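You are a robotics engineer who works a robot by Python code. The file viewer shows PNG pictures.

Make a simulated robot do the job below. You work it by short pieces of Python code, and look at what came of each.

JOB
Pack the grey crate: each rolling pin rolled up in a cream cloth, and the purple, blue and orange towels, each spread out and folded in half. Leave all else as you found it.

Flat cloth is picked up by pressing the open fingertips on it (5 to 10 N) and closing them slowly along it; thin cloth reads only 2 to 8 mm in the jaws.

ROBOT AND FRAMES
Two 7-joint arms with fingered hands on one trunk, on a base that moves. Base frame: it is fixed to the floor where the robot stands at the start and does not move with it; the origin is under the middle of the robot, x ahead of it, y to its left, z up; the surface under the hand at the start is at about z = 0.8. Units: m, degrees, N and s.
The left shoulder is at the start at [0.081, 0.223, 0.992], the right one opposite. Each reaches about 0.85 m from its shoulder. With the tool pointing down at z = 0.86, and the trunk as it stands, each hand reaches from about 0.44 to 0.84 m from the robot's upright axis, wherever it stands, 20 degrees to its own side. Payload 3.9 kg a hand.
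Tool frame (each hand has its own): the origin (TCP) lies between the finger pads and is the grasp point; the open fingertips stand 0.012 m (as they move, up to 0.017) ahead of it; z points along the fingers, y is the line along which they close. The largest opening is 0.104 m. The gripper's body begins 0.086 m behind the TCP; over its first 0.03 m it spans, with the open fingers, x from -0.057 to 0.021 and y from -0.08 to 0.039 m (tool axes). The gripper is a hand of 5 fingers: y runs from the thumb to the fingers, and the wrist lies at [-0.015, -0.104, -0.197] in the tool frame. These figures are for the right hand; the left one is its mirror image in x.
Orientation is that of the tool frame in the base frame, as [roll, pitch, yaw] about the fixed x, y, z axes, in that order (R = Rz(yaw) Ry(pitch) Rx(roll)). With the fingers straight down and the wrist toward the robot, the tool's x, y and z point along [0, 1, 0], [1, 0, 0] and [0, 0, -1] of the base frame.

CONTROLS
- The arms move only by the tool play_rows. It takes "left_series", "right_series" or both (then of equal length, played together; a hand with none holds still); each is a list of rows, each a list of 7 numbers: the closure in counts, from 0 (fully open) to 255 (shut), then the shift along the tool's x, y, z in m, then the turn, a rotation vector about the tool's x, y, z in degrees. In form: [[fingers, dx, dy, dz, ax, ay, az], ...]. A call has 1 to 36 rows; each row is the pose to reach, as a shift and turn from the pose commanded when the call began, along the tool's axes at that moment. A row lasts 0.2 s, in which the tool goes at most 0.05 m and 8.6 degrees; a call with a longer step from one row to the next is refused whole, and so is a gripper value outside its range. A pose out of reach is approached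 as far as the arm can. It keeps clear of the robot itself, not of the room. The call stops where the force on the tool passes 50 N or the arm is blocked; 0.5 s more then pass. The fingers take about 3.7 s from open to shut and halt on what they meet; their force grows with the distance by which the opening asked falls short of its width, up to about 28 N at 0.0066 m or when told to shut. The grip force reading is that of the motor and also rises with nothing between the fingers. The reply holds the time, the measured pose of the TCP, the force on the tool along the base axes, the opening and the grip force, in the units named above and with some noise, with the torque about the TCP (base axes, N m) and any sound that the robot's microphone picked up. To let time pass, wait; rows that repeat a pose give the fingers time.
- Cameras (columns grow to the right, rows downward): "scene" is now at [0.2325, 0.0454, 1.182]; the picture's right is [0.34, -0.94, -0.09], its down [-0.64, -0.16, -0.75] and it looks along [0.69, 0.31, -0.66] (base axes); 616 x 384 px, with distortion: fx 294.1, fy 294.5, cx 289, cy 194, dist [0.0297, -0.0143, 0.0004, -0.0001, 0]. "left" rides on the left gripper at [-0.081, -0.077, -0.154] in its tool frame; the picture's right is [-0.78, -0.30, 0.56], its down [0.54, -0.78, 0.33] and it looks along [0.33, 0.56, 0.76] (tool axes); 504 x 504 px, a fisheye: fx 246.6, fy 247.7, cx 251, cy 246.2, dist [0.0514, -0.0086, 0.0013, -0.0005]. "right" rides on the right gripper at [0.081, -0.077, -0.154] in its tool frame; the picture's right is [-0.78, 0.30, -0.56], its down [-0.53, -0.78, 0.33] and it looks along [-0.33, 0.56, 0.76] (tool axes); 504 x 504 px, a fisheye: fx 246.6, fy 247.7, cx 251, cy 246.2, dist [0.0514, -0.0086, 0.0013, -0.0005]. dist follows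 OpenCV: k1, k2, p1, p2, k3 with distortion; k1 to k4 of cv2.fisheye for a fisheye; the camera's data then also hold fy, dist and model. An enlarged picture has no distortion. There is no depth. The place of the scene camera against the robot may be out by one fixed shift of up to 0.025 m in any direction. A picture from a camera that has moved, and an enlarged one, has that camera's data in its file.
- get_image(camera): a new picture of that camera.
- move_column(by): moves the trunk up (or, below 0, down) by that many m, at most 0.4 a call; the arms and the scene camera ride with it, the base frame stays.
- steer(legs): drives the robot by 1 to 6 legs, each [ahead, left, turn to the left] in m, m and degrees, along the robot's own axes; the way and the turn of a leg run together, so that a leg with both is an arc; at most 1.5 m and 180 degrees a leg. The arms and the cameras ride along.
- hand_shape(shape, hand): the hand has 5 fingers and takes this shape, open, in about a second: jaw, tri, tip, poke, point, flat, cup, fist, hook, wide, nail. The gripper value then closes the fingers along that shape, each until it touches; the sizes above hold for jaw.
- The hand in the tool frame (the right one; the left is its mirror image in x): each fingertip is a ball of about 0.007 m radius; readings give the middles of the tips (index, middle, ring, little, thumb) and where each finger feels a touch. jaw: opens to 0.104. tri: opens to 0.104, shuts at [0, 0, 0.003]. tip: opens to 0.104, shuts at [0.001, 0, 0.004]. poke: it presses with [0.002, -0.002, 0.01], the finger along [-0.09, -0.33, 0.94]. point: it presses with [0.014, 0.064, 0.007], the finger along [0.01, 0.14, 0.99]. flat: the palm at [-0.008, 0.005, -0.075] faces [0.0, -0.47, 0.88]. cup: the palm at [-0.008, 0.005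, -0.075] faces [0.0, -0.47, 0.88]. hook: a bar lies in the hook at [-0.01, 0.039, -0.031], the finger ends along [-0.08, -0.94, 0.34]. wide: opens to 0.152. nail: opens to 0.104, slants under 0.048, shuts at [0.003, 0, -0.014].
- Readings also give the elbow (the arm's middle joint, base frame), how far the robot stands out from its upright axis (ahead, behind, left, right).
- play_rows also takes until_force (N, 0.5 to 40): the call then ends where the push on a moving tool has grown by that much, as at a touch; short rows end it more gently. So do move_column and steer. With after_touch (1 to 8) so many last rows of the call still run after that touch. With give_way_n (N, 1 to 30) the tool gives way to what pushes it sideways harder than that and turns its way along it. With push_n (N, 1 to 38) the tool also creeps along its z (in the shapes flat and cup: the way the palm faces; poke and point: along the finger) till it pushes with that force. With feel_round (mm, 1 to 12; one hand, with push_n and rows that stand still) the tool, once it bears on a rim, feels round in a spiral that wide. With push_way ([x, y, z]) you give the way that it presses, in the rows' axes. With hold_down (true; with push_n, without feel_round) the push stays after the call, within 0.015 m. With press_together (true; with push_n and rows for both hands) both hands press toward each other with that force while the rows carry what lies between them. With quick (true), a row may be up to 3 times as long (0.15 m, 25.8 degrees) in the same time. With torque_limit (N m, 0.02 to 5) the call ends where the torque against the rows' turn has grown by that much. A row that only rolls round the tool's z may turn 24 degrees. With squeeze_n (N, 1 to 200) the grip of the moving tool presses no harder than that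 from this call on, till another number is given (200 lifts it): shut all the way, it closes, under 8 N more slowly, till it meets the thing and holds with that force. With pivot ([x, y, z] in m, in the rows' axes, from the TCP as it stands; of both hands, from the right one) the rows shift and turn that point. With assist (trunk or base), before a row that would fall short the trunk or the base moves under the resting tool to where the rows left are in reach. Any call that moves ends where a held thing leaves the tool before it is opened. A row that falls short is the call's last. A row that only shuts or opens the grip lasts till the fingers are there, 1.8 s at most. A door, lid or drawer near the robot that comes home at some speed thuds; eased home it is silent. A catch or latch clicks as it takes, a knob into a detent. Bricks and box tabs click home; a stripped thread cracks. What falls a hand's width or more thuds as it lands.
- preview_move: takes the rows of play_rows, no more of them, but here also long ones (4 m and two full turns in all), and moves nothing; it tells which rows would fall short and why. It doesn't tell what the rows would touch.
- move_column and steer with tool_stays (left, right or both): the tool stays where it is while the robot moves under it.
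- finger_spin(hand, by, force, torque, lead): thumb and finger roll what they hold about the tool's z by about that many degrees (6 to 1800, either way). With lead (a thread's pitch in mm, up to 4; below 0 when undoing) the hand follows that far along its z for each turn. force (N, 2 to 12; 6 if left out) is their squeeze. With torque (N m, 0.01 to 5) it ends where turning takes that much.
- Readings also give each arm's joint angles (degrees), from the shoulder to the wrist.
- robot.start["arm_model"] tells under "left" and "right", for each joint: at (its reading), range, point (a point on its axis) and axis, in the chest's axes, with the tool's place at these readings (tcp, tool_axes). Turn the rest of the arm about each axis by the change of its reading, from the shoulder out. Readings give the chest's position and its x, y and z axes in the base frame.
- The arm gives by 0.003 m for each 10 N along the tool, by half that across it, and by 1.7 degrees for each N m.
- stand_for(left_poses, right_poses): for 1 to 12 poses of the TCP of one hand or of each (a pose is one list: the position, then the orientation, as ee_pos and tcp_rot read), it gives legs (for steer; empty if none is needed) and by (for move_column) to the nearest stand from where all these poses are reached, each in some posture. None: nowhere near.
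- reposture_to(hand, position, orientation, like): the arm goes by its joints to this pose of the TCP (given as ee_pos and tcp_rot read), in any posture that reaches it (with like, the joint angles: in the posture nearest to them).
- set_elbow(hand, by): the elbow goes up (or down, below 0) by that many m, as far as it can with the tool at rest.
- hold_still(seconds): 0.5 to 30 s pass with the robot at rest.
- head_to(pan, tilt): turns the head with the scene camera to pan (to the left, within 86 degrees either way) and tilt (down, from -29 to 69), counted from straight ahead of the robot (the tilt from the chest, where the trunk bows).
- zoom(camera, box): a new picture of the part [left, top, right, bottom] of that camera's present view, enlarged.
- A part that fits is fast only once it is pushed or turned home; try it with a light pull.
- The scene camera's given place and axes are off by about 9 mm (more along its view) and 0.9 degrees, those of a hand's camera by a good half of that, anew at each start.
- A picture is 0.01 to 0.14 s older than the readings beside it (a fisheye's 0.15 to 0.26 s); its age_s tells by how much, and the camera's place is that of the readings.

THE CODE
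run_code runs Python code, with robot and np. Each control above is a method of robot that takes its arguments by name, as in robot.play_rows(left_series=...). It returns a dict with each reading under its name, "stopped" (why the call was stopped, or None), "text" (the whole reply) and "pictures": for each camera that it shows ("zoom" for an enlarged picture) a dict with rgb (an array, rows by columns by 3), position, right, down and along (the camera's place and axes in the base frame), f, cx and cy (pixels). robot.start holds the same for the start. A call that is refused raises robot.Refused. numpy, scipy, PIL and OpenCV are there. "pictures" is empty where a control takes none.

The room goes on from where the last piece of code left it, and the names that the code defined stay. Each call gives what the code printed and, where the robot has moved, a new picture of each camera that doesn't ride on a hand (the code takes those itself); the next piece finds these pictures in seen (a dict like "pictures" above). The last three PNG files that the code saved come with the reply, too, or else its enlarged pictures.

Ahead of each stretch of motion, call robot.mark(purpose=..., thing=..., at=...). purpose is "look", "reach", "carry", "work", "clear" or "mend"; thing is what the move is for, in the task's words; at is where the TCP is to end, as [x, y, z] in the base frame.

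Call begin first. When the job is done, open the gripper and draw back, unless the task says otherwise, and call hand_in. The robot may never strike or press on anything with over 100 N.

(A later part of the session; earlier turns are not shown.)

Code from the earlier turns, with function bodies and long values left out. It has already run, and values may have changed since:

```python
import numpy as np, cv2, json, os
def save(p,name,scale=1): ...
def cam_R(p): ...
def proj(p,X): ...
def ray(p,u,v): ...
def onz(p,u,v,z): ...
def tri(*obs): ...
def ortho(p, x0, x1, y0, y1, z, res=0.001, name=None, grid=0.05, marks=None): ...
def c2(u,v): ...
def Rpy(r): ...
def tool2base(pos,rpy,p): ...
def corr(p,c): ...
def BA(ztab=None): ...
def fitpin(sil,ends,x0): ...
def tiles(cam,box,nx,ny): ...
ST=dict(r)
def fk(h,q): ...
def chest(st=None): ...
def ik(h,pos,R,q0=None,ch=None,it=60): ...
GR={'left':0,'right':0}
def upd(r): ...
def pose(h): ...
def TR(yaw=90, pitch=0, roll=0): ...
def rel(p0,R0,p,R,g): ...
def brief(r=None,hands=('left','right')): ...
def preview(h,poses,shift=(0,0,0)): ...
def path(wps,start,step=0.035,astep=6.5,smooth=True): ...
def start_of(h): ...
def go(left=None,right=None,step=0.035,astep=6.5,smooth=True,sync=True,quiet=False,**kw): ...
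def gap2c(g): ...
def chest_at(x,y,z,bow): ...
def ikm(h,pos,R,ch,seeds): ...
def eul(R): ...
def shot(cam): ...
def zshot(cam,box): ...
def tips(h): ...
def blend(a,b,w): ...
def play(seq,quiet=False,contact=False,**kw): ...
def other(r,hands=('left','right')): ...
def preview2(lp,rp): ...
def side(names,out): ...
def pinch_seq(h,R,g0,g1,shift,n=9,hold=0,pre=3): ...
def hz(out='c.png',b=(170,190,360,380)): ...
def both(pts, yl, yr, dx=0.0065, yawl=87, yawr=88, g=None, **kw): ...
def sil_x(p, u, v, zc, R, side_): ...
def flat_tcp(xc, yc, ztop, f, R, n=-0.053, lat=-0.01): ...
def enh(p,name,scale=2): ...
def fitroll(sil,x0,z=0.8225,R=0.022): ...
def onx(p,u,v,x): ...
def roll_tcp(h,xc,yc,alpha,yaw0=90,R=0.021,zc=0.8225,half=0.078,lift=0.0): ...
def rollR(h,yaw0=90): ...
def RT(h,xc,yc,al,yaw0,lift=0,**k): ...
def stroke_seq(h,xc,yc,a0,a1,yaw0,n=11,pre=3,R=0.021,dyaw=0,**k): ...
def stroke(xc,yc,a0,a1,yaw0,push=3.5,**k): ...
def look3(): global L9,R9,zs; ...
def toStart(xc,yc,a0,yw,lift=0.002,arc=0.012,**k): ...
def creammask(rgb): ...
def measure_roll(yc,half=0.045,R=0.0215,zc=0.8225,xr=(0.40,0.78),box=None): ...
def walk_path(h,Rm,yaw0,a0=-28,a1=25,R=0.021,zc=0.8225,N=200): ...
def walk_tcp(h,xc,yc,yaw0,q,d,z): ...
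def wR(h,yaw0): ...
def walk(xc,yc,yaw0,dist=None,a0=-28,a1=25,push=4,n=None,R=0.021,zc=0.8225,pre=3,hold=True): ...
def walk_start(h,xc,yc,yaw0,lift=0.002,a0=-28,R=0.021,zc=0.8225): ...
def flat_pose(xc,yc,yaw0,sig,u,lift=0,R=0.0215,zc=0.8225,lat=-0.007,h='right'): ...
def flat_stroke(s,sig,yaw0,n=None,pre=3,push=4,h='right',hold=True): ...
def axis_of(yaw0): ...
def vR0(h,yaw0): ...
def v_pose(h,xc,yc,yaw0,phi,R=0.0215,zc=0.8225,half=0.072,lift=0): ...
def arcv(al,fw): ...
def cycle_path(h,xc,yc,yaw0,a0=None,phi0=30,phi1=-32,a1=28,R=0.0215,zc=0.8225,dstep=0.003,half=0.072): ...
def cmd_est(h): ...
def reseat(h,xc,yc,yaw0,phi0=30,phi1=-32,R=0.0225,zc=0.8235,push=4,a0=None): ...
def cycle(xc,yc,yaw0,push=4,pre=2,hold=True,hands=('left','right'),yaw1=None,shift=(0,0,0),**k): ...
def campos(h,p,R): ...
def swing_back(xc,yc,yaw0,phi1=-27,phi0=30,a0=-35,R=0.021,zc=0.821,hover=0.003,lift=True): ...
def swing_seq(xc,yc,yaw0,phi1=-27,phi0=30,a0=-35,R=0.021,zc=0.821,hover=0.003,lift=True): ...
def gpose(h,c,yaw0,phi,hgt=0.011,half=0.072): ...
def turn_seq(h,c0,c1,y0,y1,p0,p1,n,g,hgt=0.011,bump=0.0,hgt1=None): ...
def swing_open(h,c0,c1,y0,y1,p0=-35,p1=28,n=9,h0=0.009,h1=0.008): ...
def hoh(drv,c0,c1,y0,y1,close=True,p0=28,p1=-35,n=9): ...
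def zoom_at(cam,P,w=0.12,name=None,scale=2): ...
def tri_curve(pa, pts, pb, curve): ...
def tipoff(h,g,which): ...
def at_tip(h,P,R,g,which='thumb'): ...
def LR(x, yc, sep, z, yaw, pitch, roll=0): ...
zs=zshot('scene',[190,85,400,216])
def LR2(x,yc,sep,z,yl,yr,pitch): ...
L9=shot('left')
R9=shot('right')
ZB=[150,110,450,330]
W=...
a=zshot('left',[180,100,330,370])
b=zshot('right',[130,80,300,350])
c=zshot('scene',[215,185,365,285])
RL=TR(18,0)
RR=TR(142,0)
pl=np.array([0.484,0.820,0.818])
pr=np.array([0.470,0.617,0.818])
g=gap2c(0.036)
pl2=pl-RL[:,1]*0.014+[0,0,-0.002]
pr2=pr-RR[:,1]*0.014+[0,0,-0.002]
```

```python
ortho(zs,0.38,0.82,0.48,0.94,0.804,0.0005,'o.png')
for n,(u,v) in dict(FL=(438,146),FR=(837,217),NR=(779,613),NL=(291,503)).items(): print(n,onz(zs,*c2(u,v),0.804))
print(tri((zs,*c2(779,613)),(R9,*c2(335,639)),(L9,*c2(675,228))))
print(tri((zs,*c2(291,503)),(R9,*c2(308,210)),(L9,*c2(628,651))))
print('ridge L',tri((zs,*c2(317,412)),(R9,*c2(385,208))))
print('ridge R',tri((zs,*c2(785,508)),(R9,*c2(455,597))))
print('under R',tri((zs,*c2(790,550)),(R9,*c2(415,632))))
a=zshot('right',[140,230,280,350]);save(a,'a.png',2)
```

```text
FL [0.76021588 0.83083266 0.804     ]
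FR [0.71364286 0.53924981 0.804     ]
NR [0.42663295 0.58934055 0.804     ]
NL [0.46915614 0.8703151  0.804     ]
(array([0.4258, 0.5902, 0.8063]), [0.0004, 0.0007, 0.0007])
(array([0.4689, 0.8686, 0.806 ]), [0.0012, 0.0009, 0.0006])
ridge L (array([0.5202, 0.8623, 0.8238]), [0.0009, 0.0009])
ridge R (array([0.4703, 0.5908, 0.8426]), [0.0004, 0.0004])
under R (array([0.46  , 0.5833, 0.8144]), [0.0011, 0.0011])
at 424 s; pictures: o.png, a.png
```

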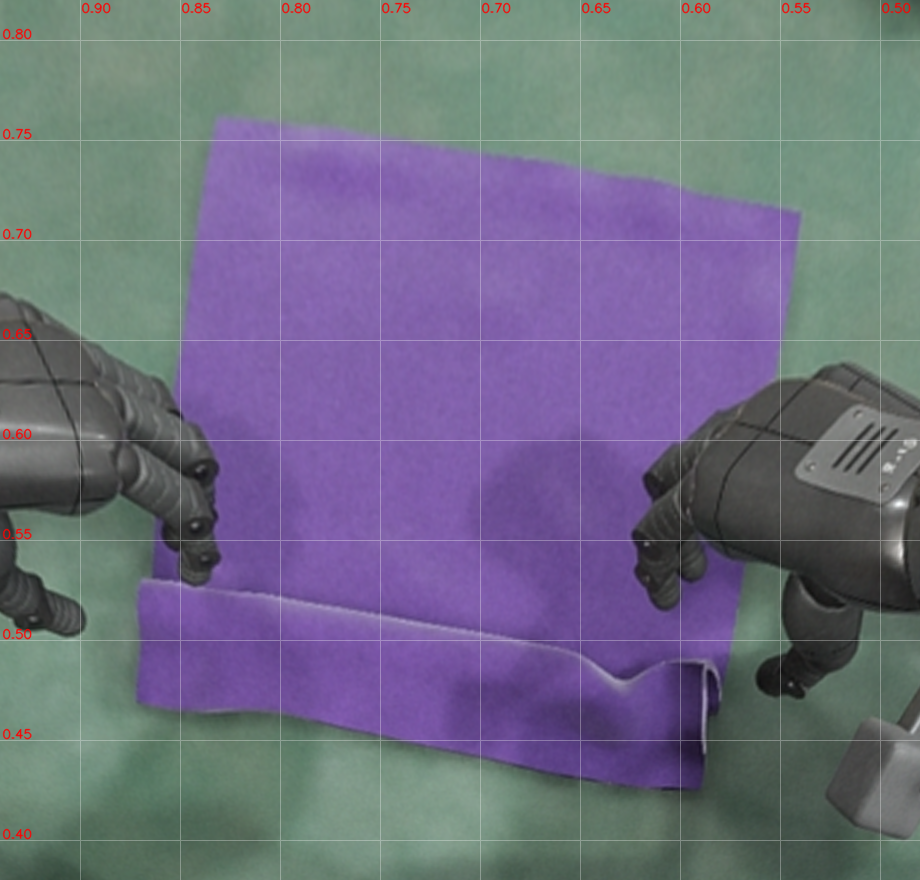

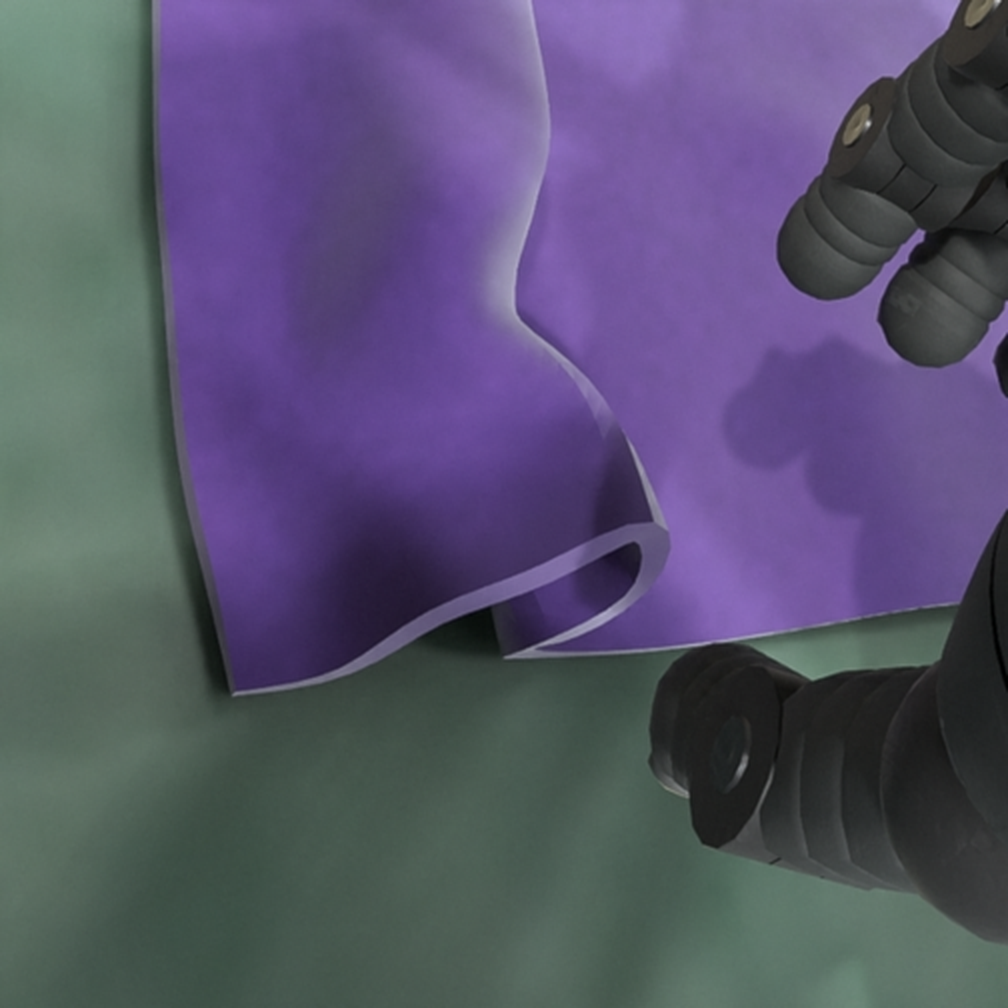

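```python
th=np.radians(-9);U=np.array([np.cos(th),np.sin(th),0]);V=np.array([-np.sin(th),np.cos(th),0])
NR=np.array([0.4262,0.590,0]);NL=np.array([0.469,0.869,0]);R81=TR(81,0.8)
g=0.046
pR=at_tip('right',NR+U*0.013+V*0.034+[0,0,0.8125],R81,g);pL=at_tip('left',NL+U*0.013-V*0.034+[0,0,0.8125],R81,g)
print(pL,pR,np.linalg.norm(campos('left',pL,R81)-campos('right',pR,R81)))
up=np.array([0,0,0.04])
print(preview2([(pL+up+V*0.01,TR(55,2)),(pL+up,R81),(pL,R81),(pL-U*0.015,R81),(pL+U*0.12+up,R81)],[(pR+up-V*0.01,TR(110,2)),(pR+up,R81),(pR,R81),(pR-U*0.015,R81),(pR+U*0.12+up,R81)]))
```

```text
[0.50649186 0.82792933 0.81592555] [0.47454841 0.6174749  0.81592555] 0.05087894832192021
left hand would fall short: row 2, 3, 4, 5 (row 2: joint 5, 7 at its end (1 is at the shoulder); short by 0.007 m and 15.0 degrees; another posture of the arm reaches the last pose; with assist the robot looks for a place from which the rows are in reach)
left fingertips at the last pose, as now bent (base frame): [[0.653, 0.799, 0.851], [0.656, 0.816, 0.851], [0.66, 0.833, 0.856], [0.664, 0.846, 0.868], [0.596, 0.814, 0.852]]
right fingertips at the last pose, as now bent (base frame): [[0.624, 0.6, 0.852], [0.621, 0.584, 0.852], [0.618, 0.567, 0.856], [0.618, 0.552, 0.868], [0.564, 0.604, 0.852]]
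at 424 s; pictures: scene
```

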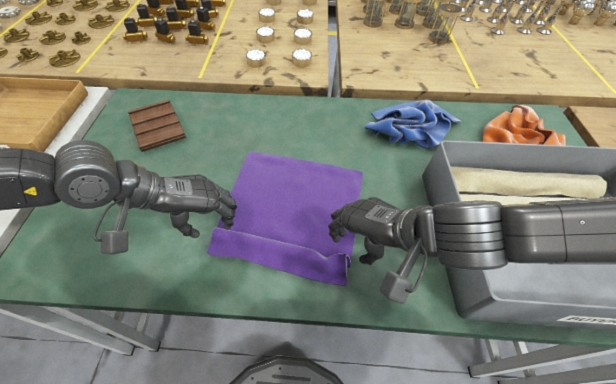

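```python
qL=np.array(ST['left_joint angles']);cp,cR=chest()
def jpath(h,q0,q1,n=10):
    cp,cR=chest()
    for t in np.linspace(0,1,n+1):
        x,Rx,pts,_=fk(h,q0+(q1-q0)*t);P=cp+cR@x;Rr=cR@Rx
        print(round(t,2),P.round(3),'z',Rr[:,2].round(2),'cam',campos(h,P,Rr).round(3),'elb',(cp+cR@pts[3]).round(2))
for q0 in ([92,55,-120,125,-40,-40,140],[92,55,-120,125,-10,-45,120],[70,50,-100,120,-60,-30,160],[110,50,-135,120,-20,-30,150],[-40,100,80,120,60,-60,20]):
    q,e,el=ik('left',pL+[0,0.02,0.06],R81,q0);print(q.round(),round(e,4),el.round(2))
q,e,el=ik('right',pR+[0,0.0,0.06],R81);print('R',q.round(),e,el)
```

```text
[ 69.  55. -93. 130.  30. -70.  77.] 0.0 [0.32 1.17 1.12]
[ 68.  55. -91. 130.  30. -71.  76.] 0.0 [0.31 1.17 1.12]
[ 70.  55. -93. 130.  30. -70.  77.] 0.0 [0.32 1.17 1.12]
[ 71.  55. -94. 130.  30. -70.  77.] 0.0 [0.32 1.17 1.12]
[-64. 145.  32. 130.  25. -51. 117.] 0.0096 [0.38 1.09 1.29]
R [  74.   29. -100.  129.   31.  -99.  110.] 4.4038624848781077e-16 [0.41350145 0.32165651 1.10381496]
at 424 s; pictures: none, as the robot has not moved
```

```python
qT,e,el=ik('left',pL+[0,0.02,0.06],R81,[92,55,-120,125,-40,-40,140])
jpath('left',qL,qT)
print('tool only')
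# can the rows do it by passing the straight wrist? try tilting the hand on the way
for name,ws in dict(
  a=[(np.array([0.50,0.87,0.90]),TR(25,-15)),(np.array([0.50,0.86,0.90]),TR(50,-15)),(pL+[0,0.01,0.06],R81),(pL,R81)],
  b=[(np.array([0.50,0.87,0.90]),TR(35,25)),(np.array([0.50,0.86,0.90]),TR(60,20)),(pL+[0,0.01,0.06],R81),(pL,R81)],
  c=[(np.array([0.50,0.87,0.90]),TR(35,0,20)),(np.array([0.50,0.86,0.90]),TR(60,0,20)),(pL+[0,0.01,0.06],R81),(pL,R81)],
  d=[(np.array([0.50,0.87,0.90]),TR(35,0,-20)),(np.array([0.50,0.86,0.90]),TR(60,0,-20)),(pL+[0,0.01,0.06],R81),(pL,R81)],
  e=[(np.array([0.50,0.85,0.90]),TR(30,28)),(np.array([0.50,0.85,0.90]),TR(45,32)),(np.array([0.50,0.85,0.90]),TR(65,20)),(pL+[0,0.01,0.06],R81),(pL,R81)]).items():
    print(name,preview('left',ws).split('left fingertips')[0])
```

```text
0.0 [0.488 0.852 0.876] z [ 0.03 -0.07 -1.  ] cam [0.378 0.898 1.024] elb [0.29 1.19 1.19]
0.1 [0.487 0.804 0.905] z [ 0.05 -0.28 -0.96] cam [0.374 0.881 1.037] elb [0.3  1.19 1.18]
0.2 [0.496 0.769 0.938] z [ 0.1  -0.45 -0.89] cam [0.374 0.863 1.049] elb [0.3  1.19 1.18]
0.3 [0.513 0.748 0.967] z [ 0.18 -0.56 -0.81] cam [0.379 0.846 1.06 ] elb [0.3  1.18 1.17]
0.4 [0.535 0.742 0.988] z [ 0.28 -0.61 -0.74] cam [0.387 0.829 1.068] elb [0.3  1.18 1.16]
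0.5 [0.557 0.747 0.996] z [ 0.36 -0.59 -0.72] cam [0.398 0.814 1.074] elb [0.31 1.18 1.16]
0.6 [0.575 0.762 0.989] z [ 0.42 -0.52 -0.74] cam [0.41  0.802 1.075] elb [0.31 1.18 1.15]
0.7 [0.581 0.782 0.968] z [ 0.42 -0.42 -0.81] cam [0.421 0.792 1.071] elb [0.31 1.17 1.14]
0.8 [0.573 0.805 0.938] z [ 0.35 -0.29 -0.89] cam [0.428 0.786 1.06 ] elb [0.31 1.17 1.14]
0.9 [0.548 0.827 0.905] z [ 0.21 -0.15 -0.97] cam [0.427 0.782 1.045] elb [0.31 1.17 1.13]
1.0 [0.507 0.848 0.876] z [ 0.01 -0.   -1.  ] cam [0.416 0.78  1.029] elb [0.32 1.17 1.12]
tool only
a left hand would fall short: row 3, 4 (row 3: joint 5, 7 at its end (1 is at the shoulder); short by 0.017 m and 17.0 degrees; another posture of the arm reaches the last pose; with assist the robot looks for a place from which the rows are in reach)

b every row is in reach

c left hand would fall short: row 2, 3, 4 (row 2: joint 5, 7 at its end (1 is at the shoulder); short by 0.004 m and 6.0 degrees; another posture of the arm reaches the last pose; with assist the robot looks for a place from which the rows are in reach)

d left hand would fall short: row 3, 4 (row 3: joint 5, 7 at its end (1 is at the shoulder); short by 0.013 m and 11.0 degrees; another posture of the arm reaches the last pose; with assist the robot looks for a place from which the rows are in reach)

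e every row is in reach
at 424 s; pictures: scene
```

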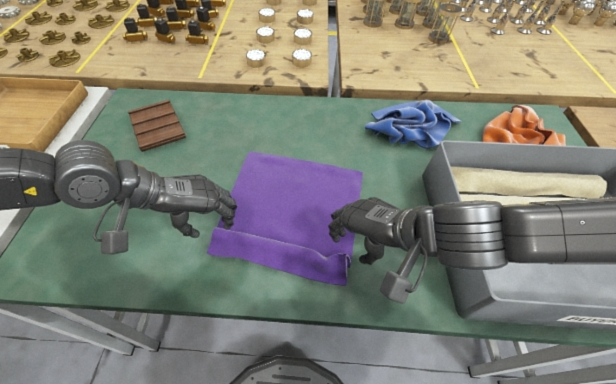

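```python
robot.mark(purpose='reach',thing='purple towel',at=list(((pL+pR)/2).round(3)))
c=gap2c(g)
r=go(left=[((0.50,0.865,0.895),TR(35,25),c,4),((0.505,0.855,0.895),TR(60,20),c,4),(pL+[0,0.008,0.05],TR(78,3),c,4),(pL+[0,0,0.02],R81,c,2)],
     right=[((0.473,0.595,0.88),TR(122,4),c,4),((0.474,0.60,0.88),TR(102,3),c,4),(pR+[0,-0.006,0.05],TR(84,1),c,4),(pR+[0,0,0.02],R81,c,2)])
print(tips('left').round(3),tips('right').round(3))
zs=zshot('scene',ZB);save(zs,'s.png',2)
a=zshot('left',[150,190,350,390]);b=zshot('right',[154,190,354,390]);save(a,'a.png',2);save(b,'b.png',2)
```

```text
> left joints allow a turn about the tool's z of: [50.0, -100.0]
  > right joints allow a turn about the tool's z of: [60.0, -90.0]
left [0.5071, 0.8285, 0.8352] [179.2, -0.2, 81.2] F [0.2, 0.2, -0.1] gap 0.0451 gf 0.0 q [91, 43, -126, 126, 23, -62, 101]
right [0.4748, 0.6181, 0.8348] [179.3, -0.1, 81.0] F [0.1, -0.1, 0.1] gap 0.0442 gf 0.1 q [73, 28, -107, 125, 26, -94, 113]
[[0.536 0.818 0.832]
 [0.537 0.835 0.832]
 [0.541 0.852 0.836]
 [0.546 0.865 0.848]
 [0.478 0.834 0.832]] [[0.505 0.619 0.832]
 [0.502 0.603 0.831]
 [0.5   0.585 0.835]
 [0.499 0.571 0.847]
 [0.444 0.623 0.831]]
at 427 s; pictures: scene, s.png, a.png, b.png
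```

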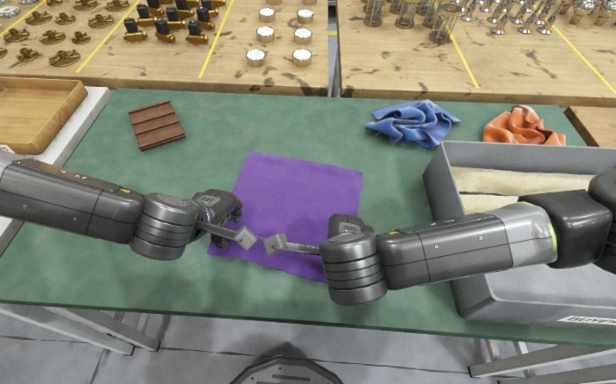

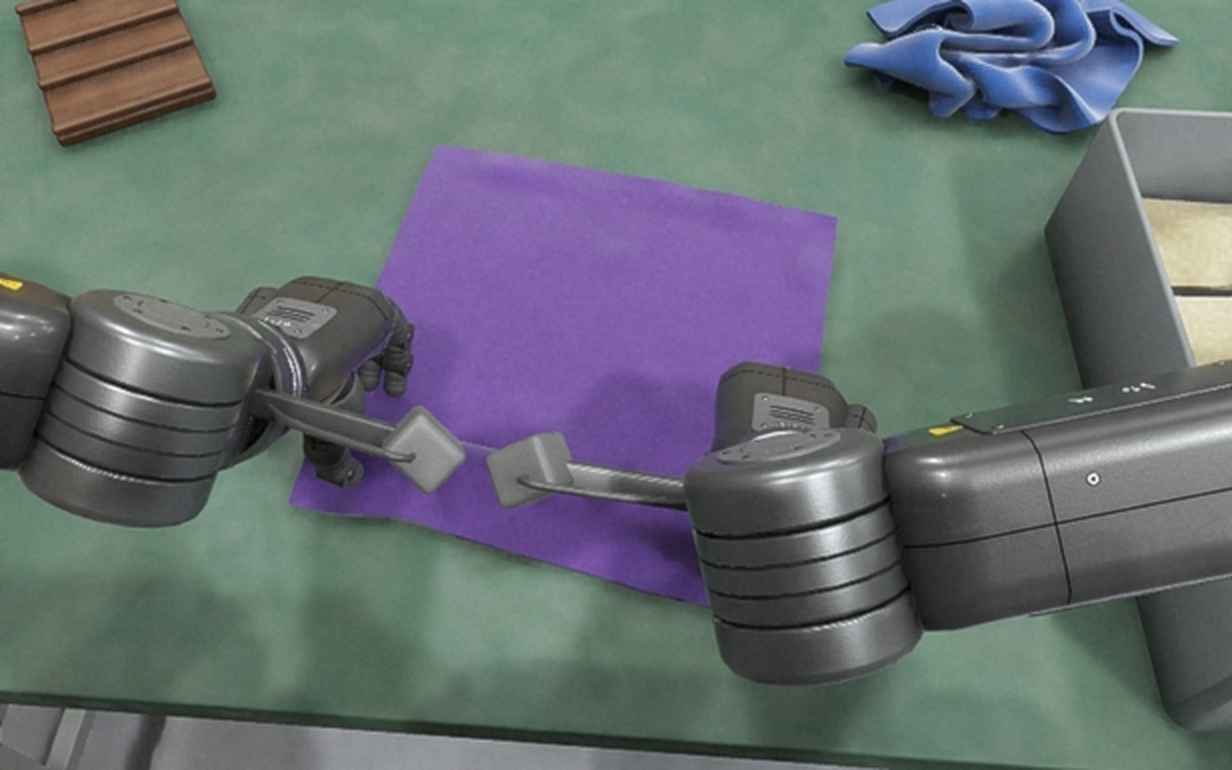

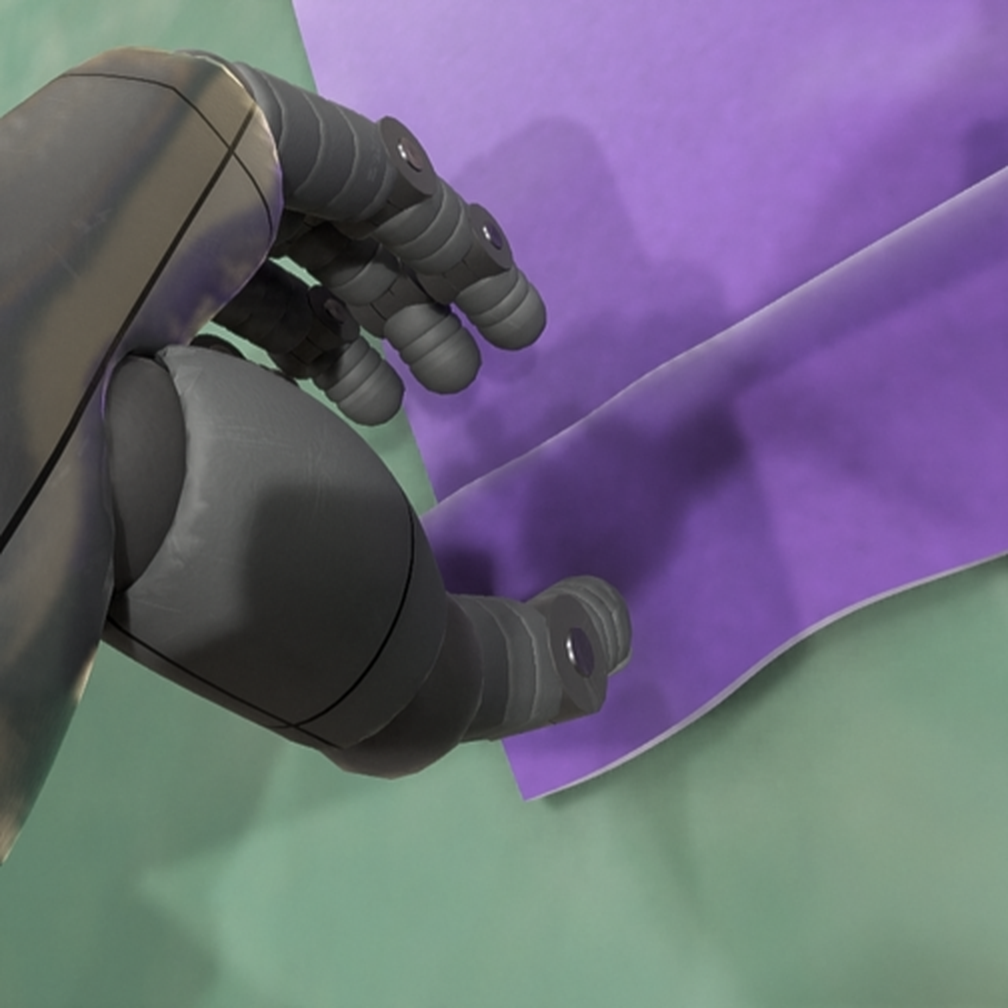

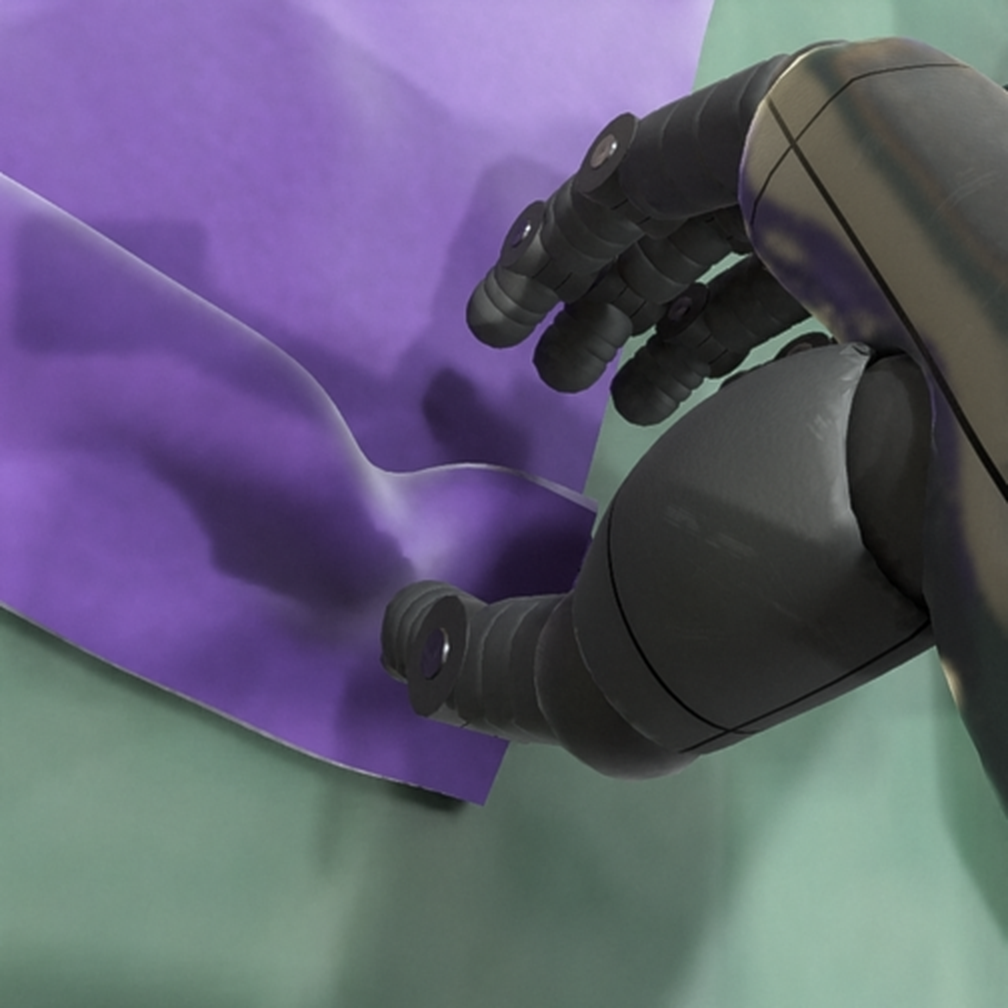

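```python
robot.mark(purpose='work',thing='purple towel',at=list(((pL+pR)/2-U*0.012).round(3)))
dz=np.array([0,0,-0.0035])
r=go(left=[(pL+dz,R81,c,4),(pL+dz,R81,c,1)],right=[(pR+dz,R81,c,4),(pR+dz,R81,c,1)],contact=True)
print(tips('left').round(4)[[0,1,4]],tips('right').round(4)[[0,1,4]])
```

```text
> left joints allow a turn about the tool's z of: [50.0, -100.0]
  > right joints allow a turn about the tool's z of: [70.0, -90.0]
left [0.5066, 0.8276, 0.8145] [179.1, -0.1, 81.1] F [0.3, 0.1, 4.3] gap 0.0459 gf 0.1 q [85, 44, -123, 124, 20, -62, 100]
right [0.4744, 0.6176, 0.8144] [179.3, -0.1, 81.0] F [0.3, -0.5, 5.7] gap 0.0451 gf 0.2 q [71, 27, -109, 123, 24, -92, 114]
   off left [ 0.0001 -0.0003  0.0021]
[[0.5351 0.8167 0.8114]
 [0.5372 0.8343 0.8108]
 [0.4777 0.8326 0.8115]] [[0.5049 0.6184 0.8116]
 [0.502  0.6022 0.8104]
 [0.4446 0.6225 0.811 ]]
at 429 s; pictures: scene
```

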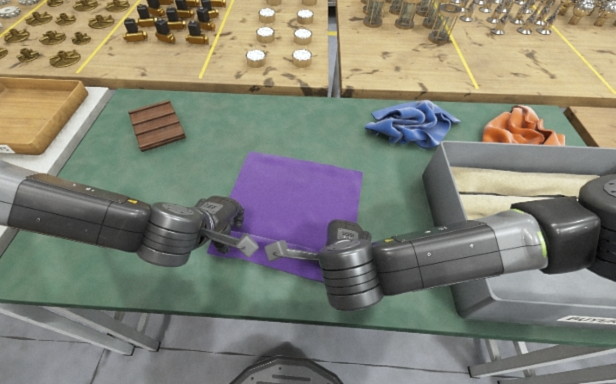

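```python
sL=pinch_seq('left',R81,0.046,0.103,-0.010,n=10,hold=1,pre=0);sR=pinch_seq('right',R81,0.046,0.103,-0.010,n=10,hold=1,pre=0)
r=play({'left':sL,'right':sR},push_n=4)
print(tips('left').round(4)[[0,1,4]],tips('right').round(4)[[0,1,4]])
zs=zshot('scene',ZB);save(zs,'s.png',2)
a=zshot('left',[120,160,400,440]);b=zshot('right',[104,160,384,440]);save(a,'a.png',2);save(b,'b.png',2)
```

```text
> left joints allow a turn about the tool's z of: [50.0, -100.0]
  > right joints allow a turn about the tool's z of: [60.0, -90.0]
left [0.4969, 0.8297, 0.8134] [178.8, -0.2, 81.1] F [0.0, -0.1, 4.2] gap 0.0952 gf 0.1 q [84, 44, -123, 125, 18, -64, 100]
right [0.4648, 0.6191, 0.8132] [179.2, -0.1, 81.1] F [0.6, -0.7, 4.2] gap 0.0907 gf 0.0 q [70, 27, -109, 124, 23, -94, 115]
[[0.5532 0.8145 0.8119]
 [0.5554 0.8315 0.8108]
 [0.4434 0.8367 0.811 ]] [[0.5235 0.6165 0.8106]
 [0.52   0.599  0.8107]
 [0.4111 0.6283 0.8101]]
at 438 s; pictures: scene, s.png, a.png, b.png
```

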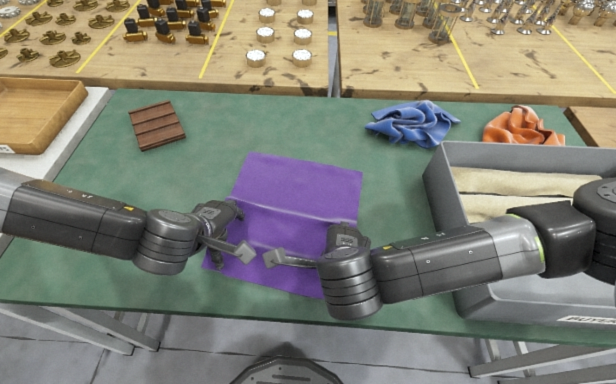

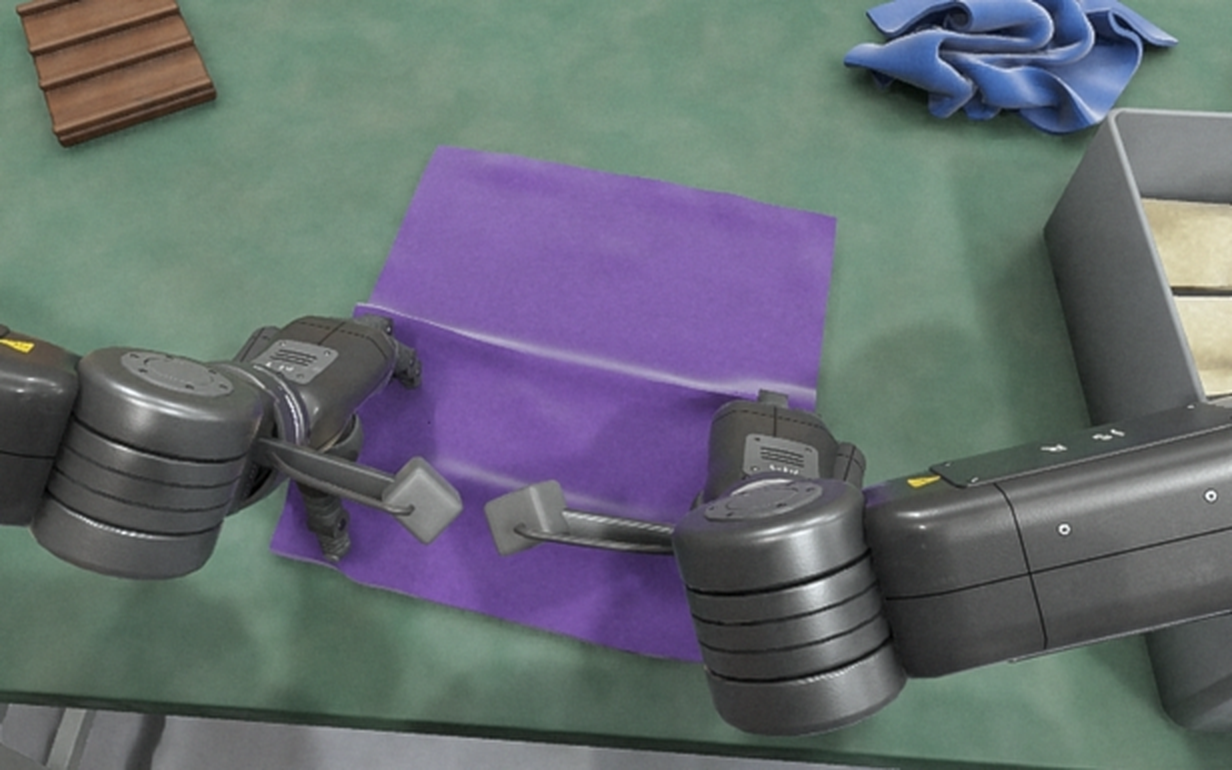

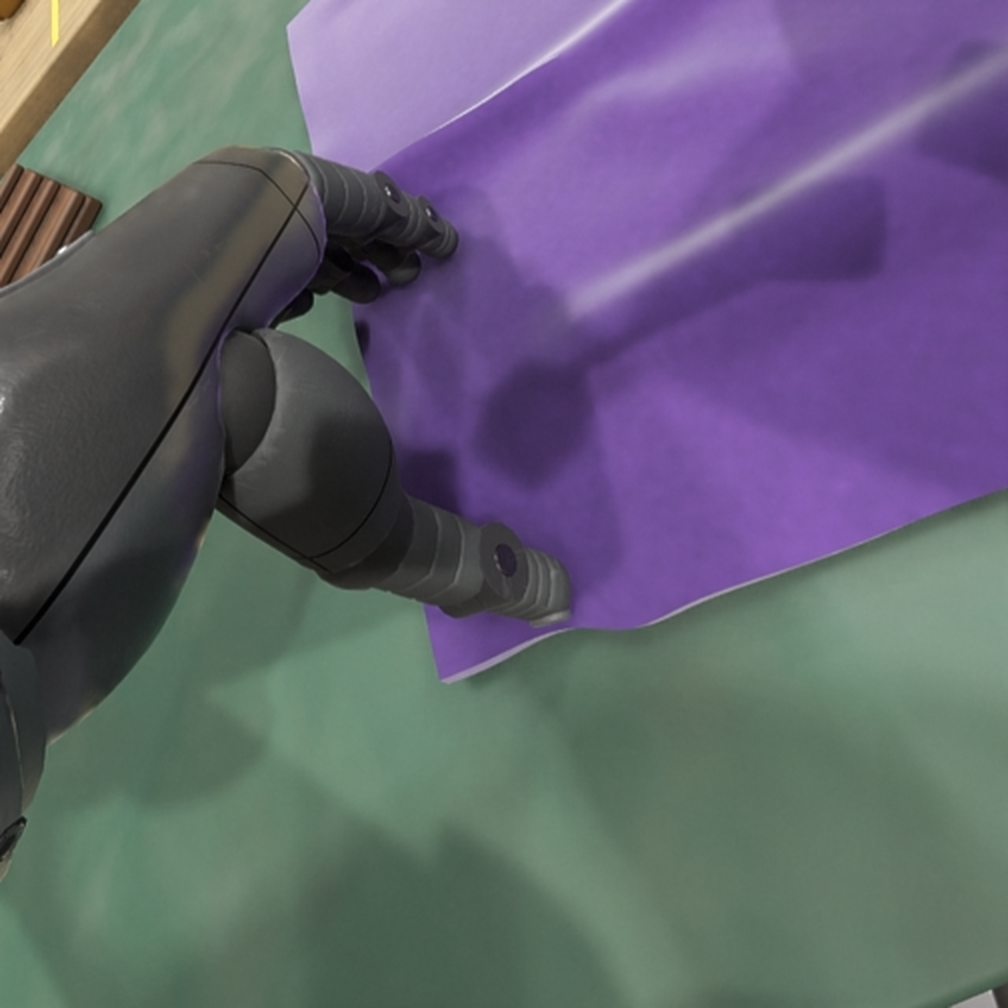

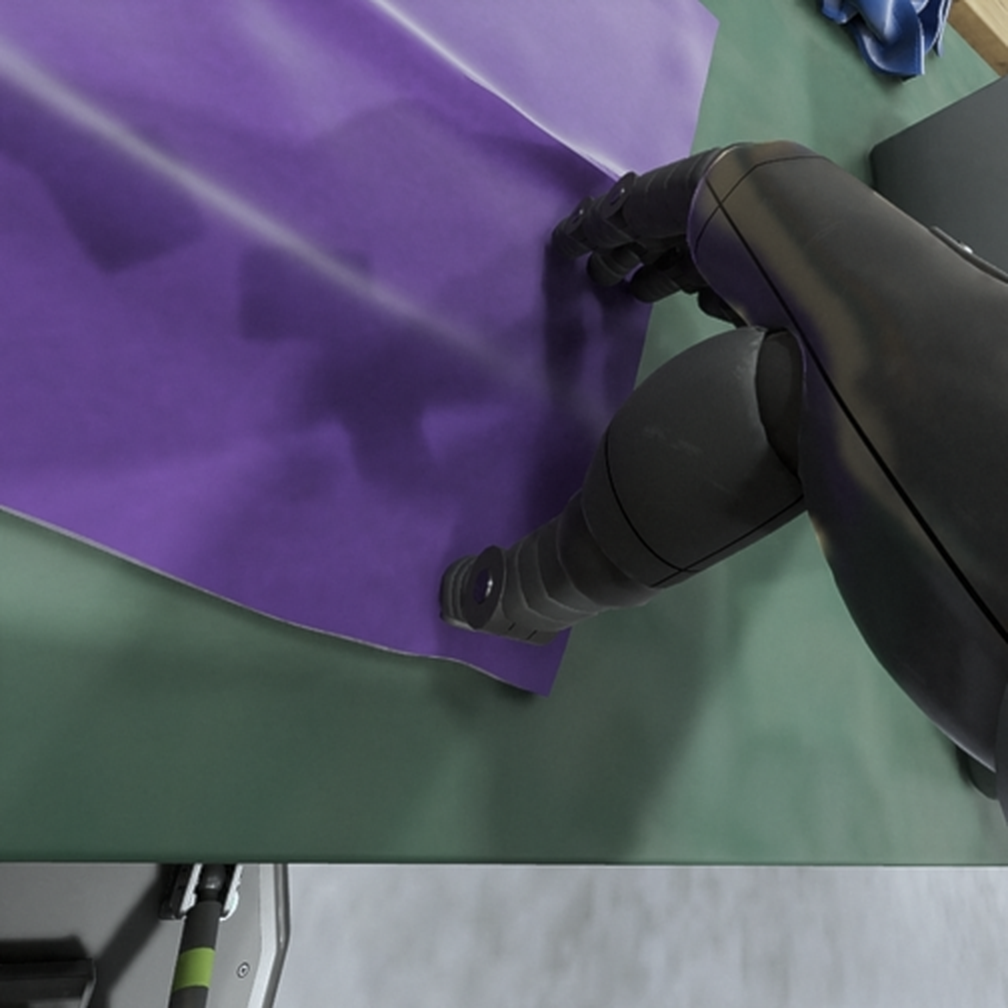

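```python
pl0=pose('left')[0];pr0=pose('right')[0]
t=preview2([(pl0-U*0.023,R81)],[(pr0-U*0.023,R81)]).split('left fingertips')[0];print(t)
if 'every row' in t:
    robot.mark(purpose='work',thing='purple towel',at=list(((pl0+pr0)/2-U*0.023).round(3)))
    c1=GR['left']
    cmd_est('left');cmd_est('right')
    l0=start_of('left')[0];r0=start_of('right')[0]
    r=go(left=[(l0-U*0.023+[0,0,0.0005],R81,c1,4)],right=[(r0-U*0.023+[0,0,0.0005],R81,c1,4)],contact=True)
    zs=zshot('scene',ZB);save(zs,'s.png',2)
```

```text
every row is in reach

  > left joints allow a turn about the tool's z of: [50.0, -90.0]
  > right joints allow a turn about the tool's z of: [60.0, -90.0]
left [0.4745, 0.8335, 0.8139] [179.4, 0.1, 81.0] F [1.1, -0.4, 2.7] gap 0.0958 gf 0.1 q [83, 46, -123, 129, 16, -66, 101]
right [0.4424, 0.6227, 0.8135] [179.1, -0.2, 81.0] F [1.6, -0.5, 4.6] gap 0.0916 gf 0.1 q [68, 26, -110, 127, 21, -98, 117]
at 442 s; pictures: scene, s.png
```

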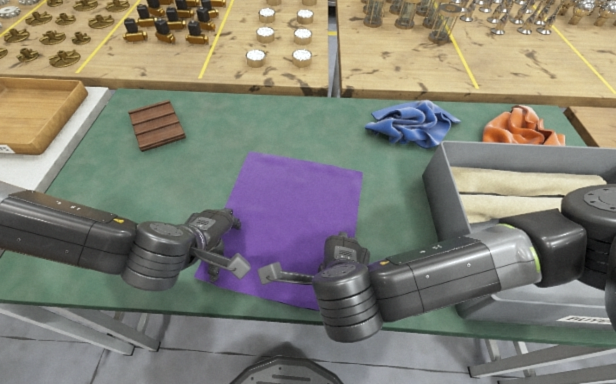

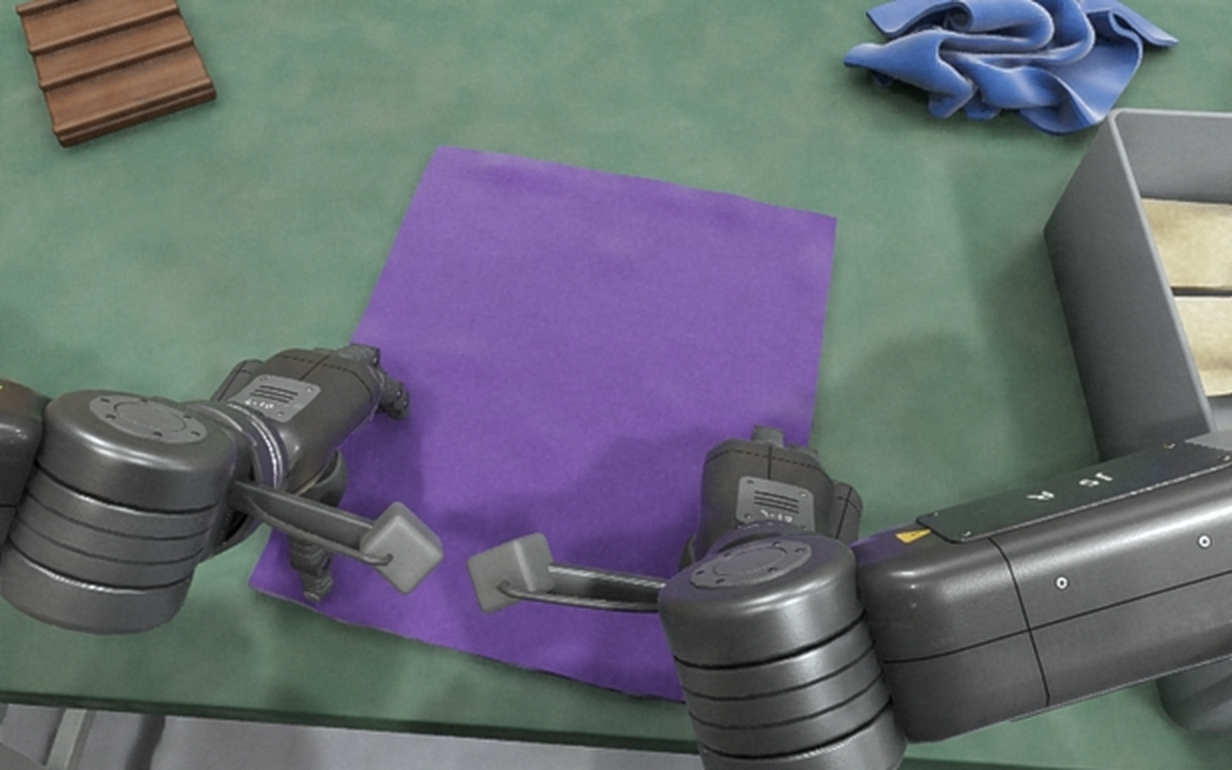

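```python
a=zshot('left',[120,160,400,440]);b=zshot('right',[104,160,384,440]);save(a,'a.png',2);save(b,'b.png',2)
for n,(u,v) in dict(FL=(438,146),FR=(837,217),NL=(248,586)).items(): print(n,onz(zs,*c2(u,v),0.804))
```

```text
FL [0.76071641 0.83109612 0.804     ]
FR [0.71411645 0.53925372 0.804     ]
NL [0.41863045 0.88229227 0.804     ]
at 444 s; pictures: a.png, b.png
```

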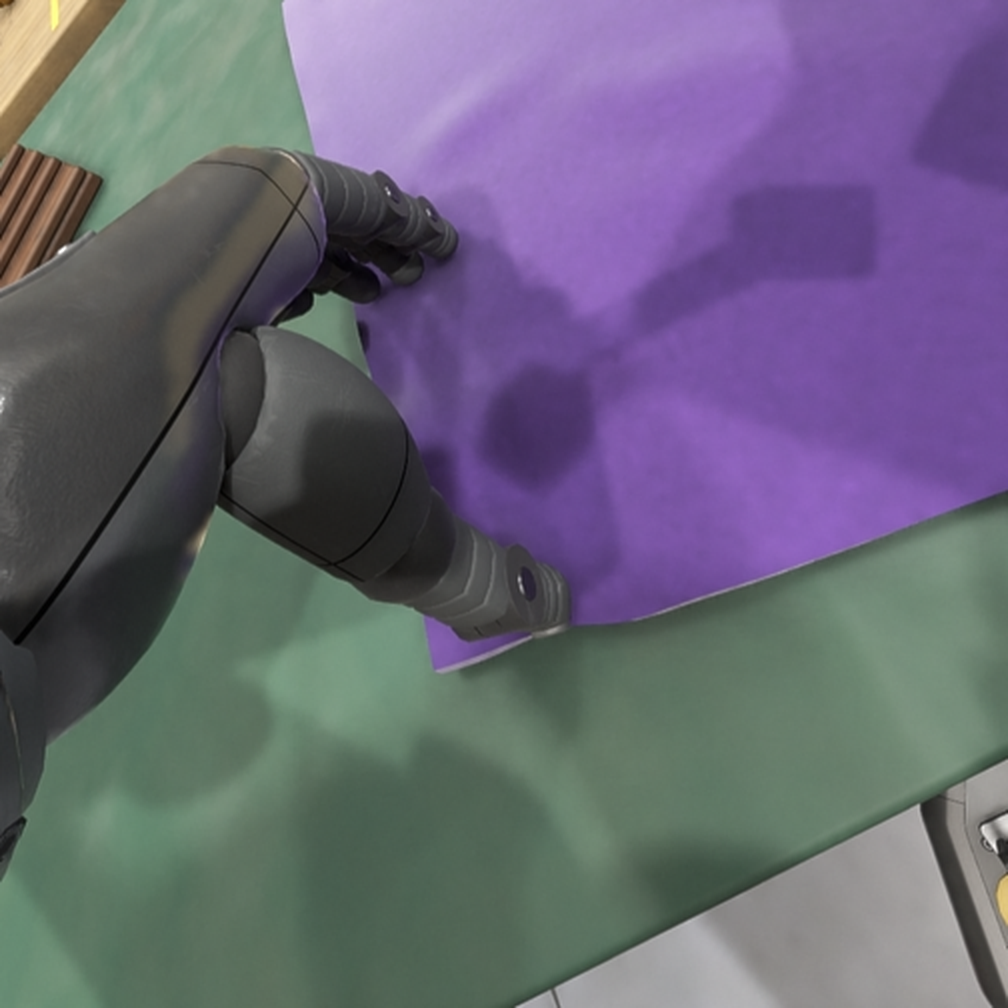

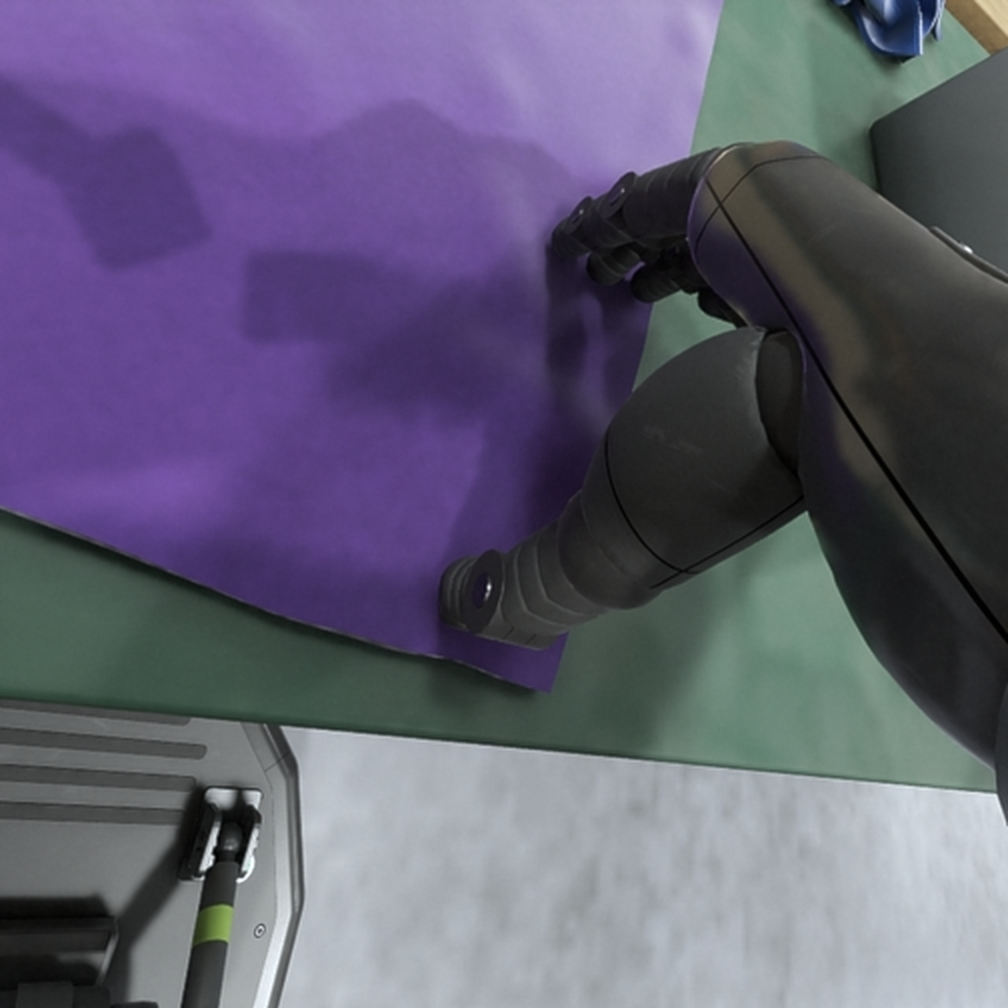

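```python
NL=onz(a,*c2(438,672),0.806);NR=onz(b,*c2(551,692),0.804);FL=onz(zs,*c2(438,146),0.804);FR=onz(zs,*c2(837,217),0.804)
print(NL,NR,FL,FR,np.linalg.norm(NL-FL),np.linalg.norm(NR-FR),np.linalg.norm(NL-NR),np.linalg.norm(FL-FR))
def midpinch(NL,NR,FL,FR,g=0.05,inset=0.036,bias=-0.003,z=0.8125):
    ML=(NL+FL)/2;MR=(NR+FR)/2;V=ML-MR;V[2]=0;w=np.linalg.norm(V);V/=w;U=np.array([V[1],-V[0],0])
    yaw=90+np.degrees(np.arctan2(U[1],U[0]));R=TR(yaw,0.8)
    ins=min(inset,(w-0.216)/2)
    a=ML-V*ins+U*bias;b=MR+V*ins+U*bias;a[2]=b[2]=z+0.0034
    return a,b,R,U,V
pL,pR,Rm,U,V=midpinch(NL,NR,FL,FR);print(pL,pR,U,np.linalg.norm(campos('left',pL,Rm)-campos('right',pR,Rm)))
robot.mark(purpose='reach',thing='purple towel',at=list(((pL+pR)/2).round(3)))
l0=pose('left')[0];r0=pose('right')[0];c=gap2c(0.05);c1=GR['left']
r=go(left=[(l0+[0,0,0.02],R81,c1,2),((l0+pL)/2+[0,0,0.04],Rm,gap2c(0.075),3),(pL+[0,0,0.022],Rm,c,4)],right=[(r0+[0,0,0.02],R81,c1,2),((r0+pR)/2+[0,0,0.04],Rm,gap2c(0.075),3),(pR+[0,0,0.022],Rm,c,4)])
look3()
```

```text
[0.42037798 0.88176054 0.806     ] [0.37143551 0.59880217 0.804     ] [0.76071641 0.83109612 0.804     ] [0.71411645 0.53925372 0.804     ] 0.34409465112079696 0.3478164002766501 0.2871668580556357 0.2955394074103889
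[0.58168493 0.82140748 0.8159    ] [0.54571946 0.60503262 0.8159    ] [ 0.98646555 -0.16396866  0.        ] 0.05734355923542229
  > left joints allow a turn about the tool's z of: [40.0, -120.0]
  > right joints allow a turn about the tool's z of: [90.0, -70.0]
left [0.5818, 0.8211, 0.8366] [179.8, 0.2, 80.6] F [0.2, 0.2, 0.0] gap 0.051 gf 4.8 q [90, 40, -120, 111, 34, -54, 90]
right [0.5463, 0.6045, 0.8385] [179.3, 0.0, 80.6] F [0.1, -0.2, 0.2] gap 0.0507 gf 0.2 q [75, 30, -103, 115, 30, -85, 104]
at 447 s; pictures: scene, s.png, l.png, r.png
```

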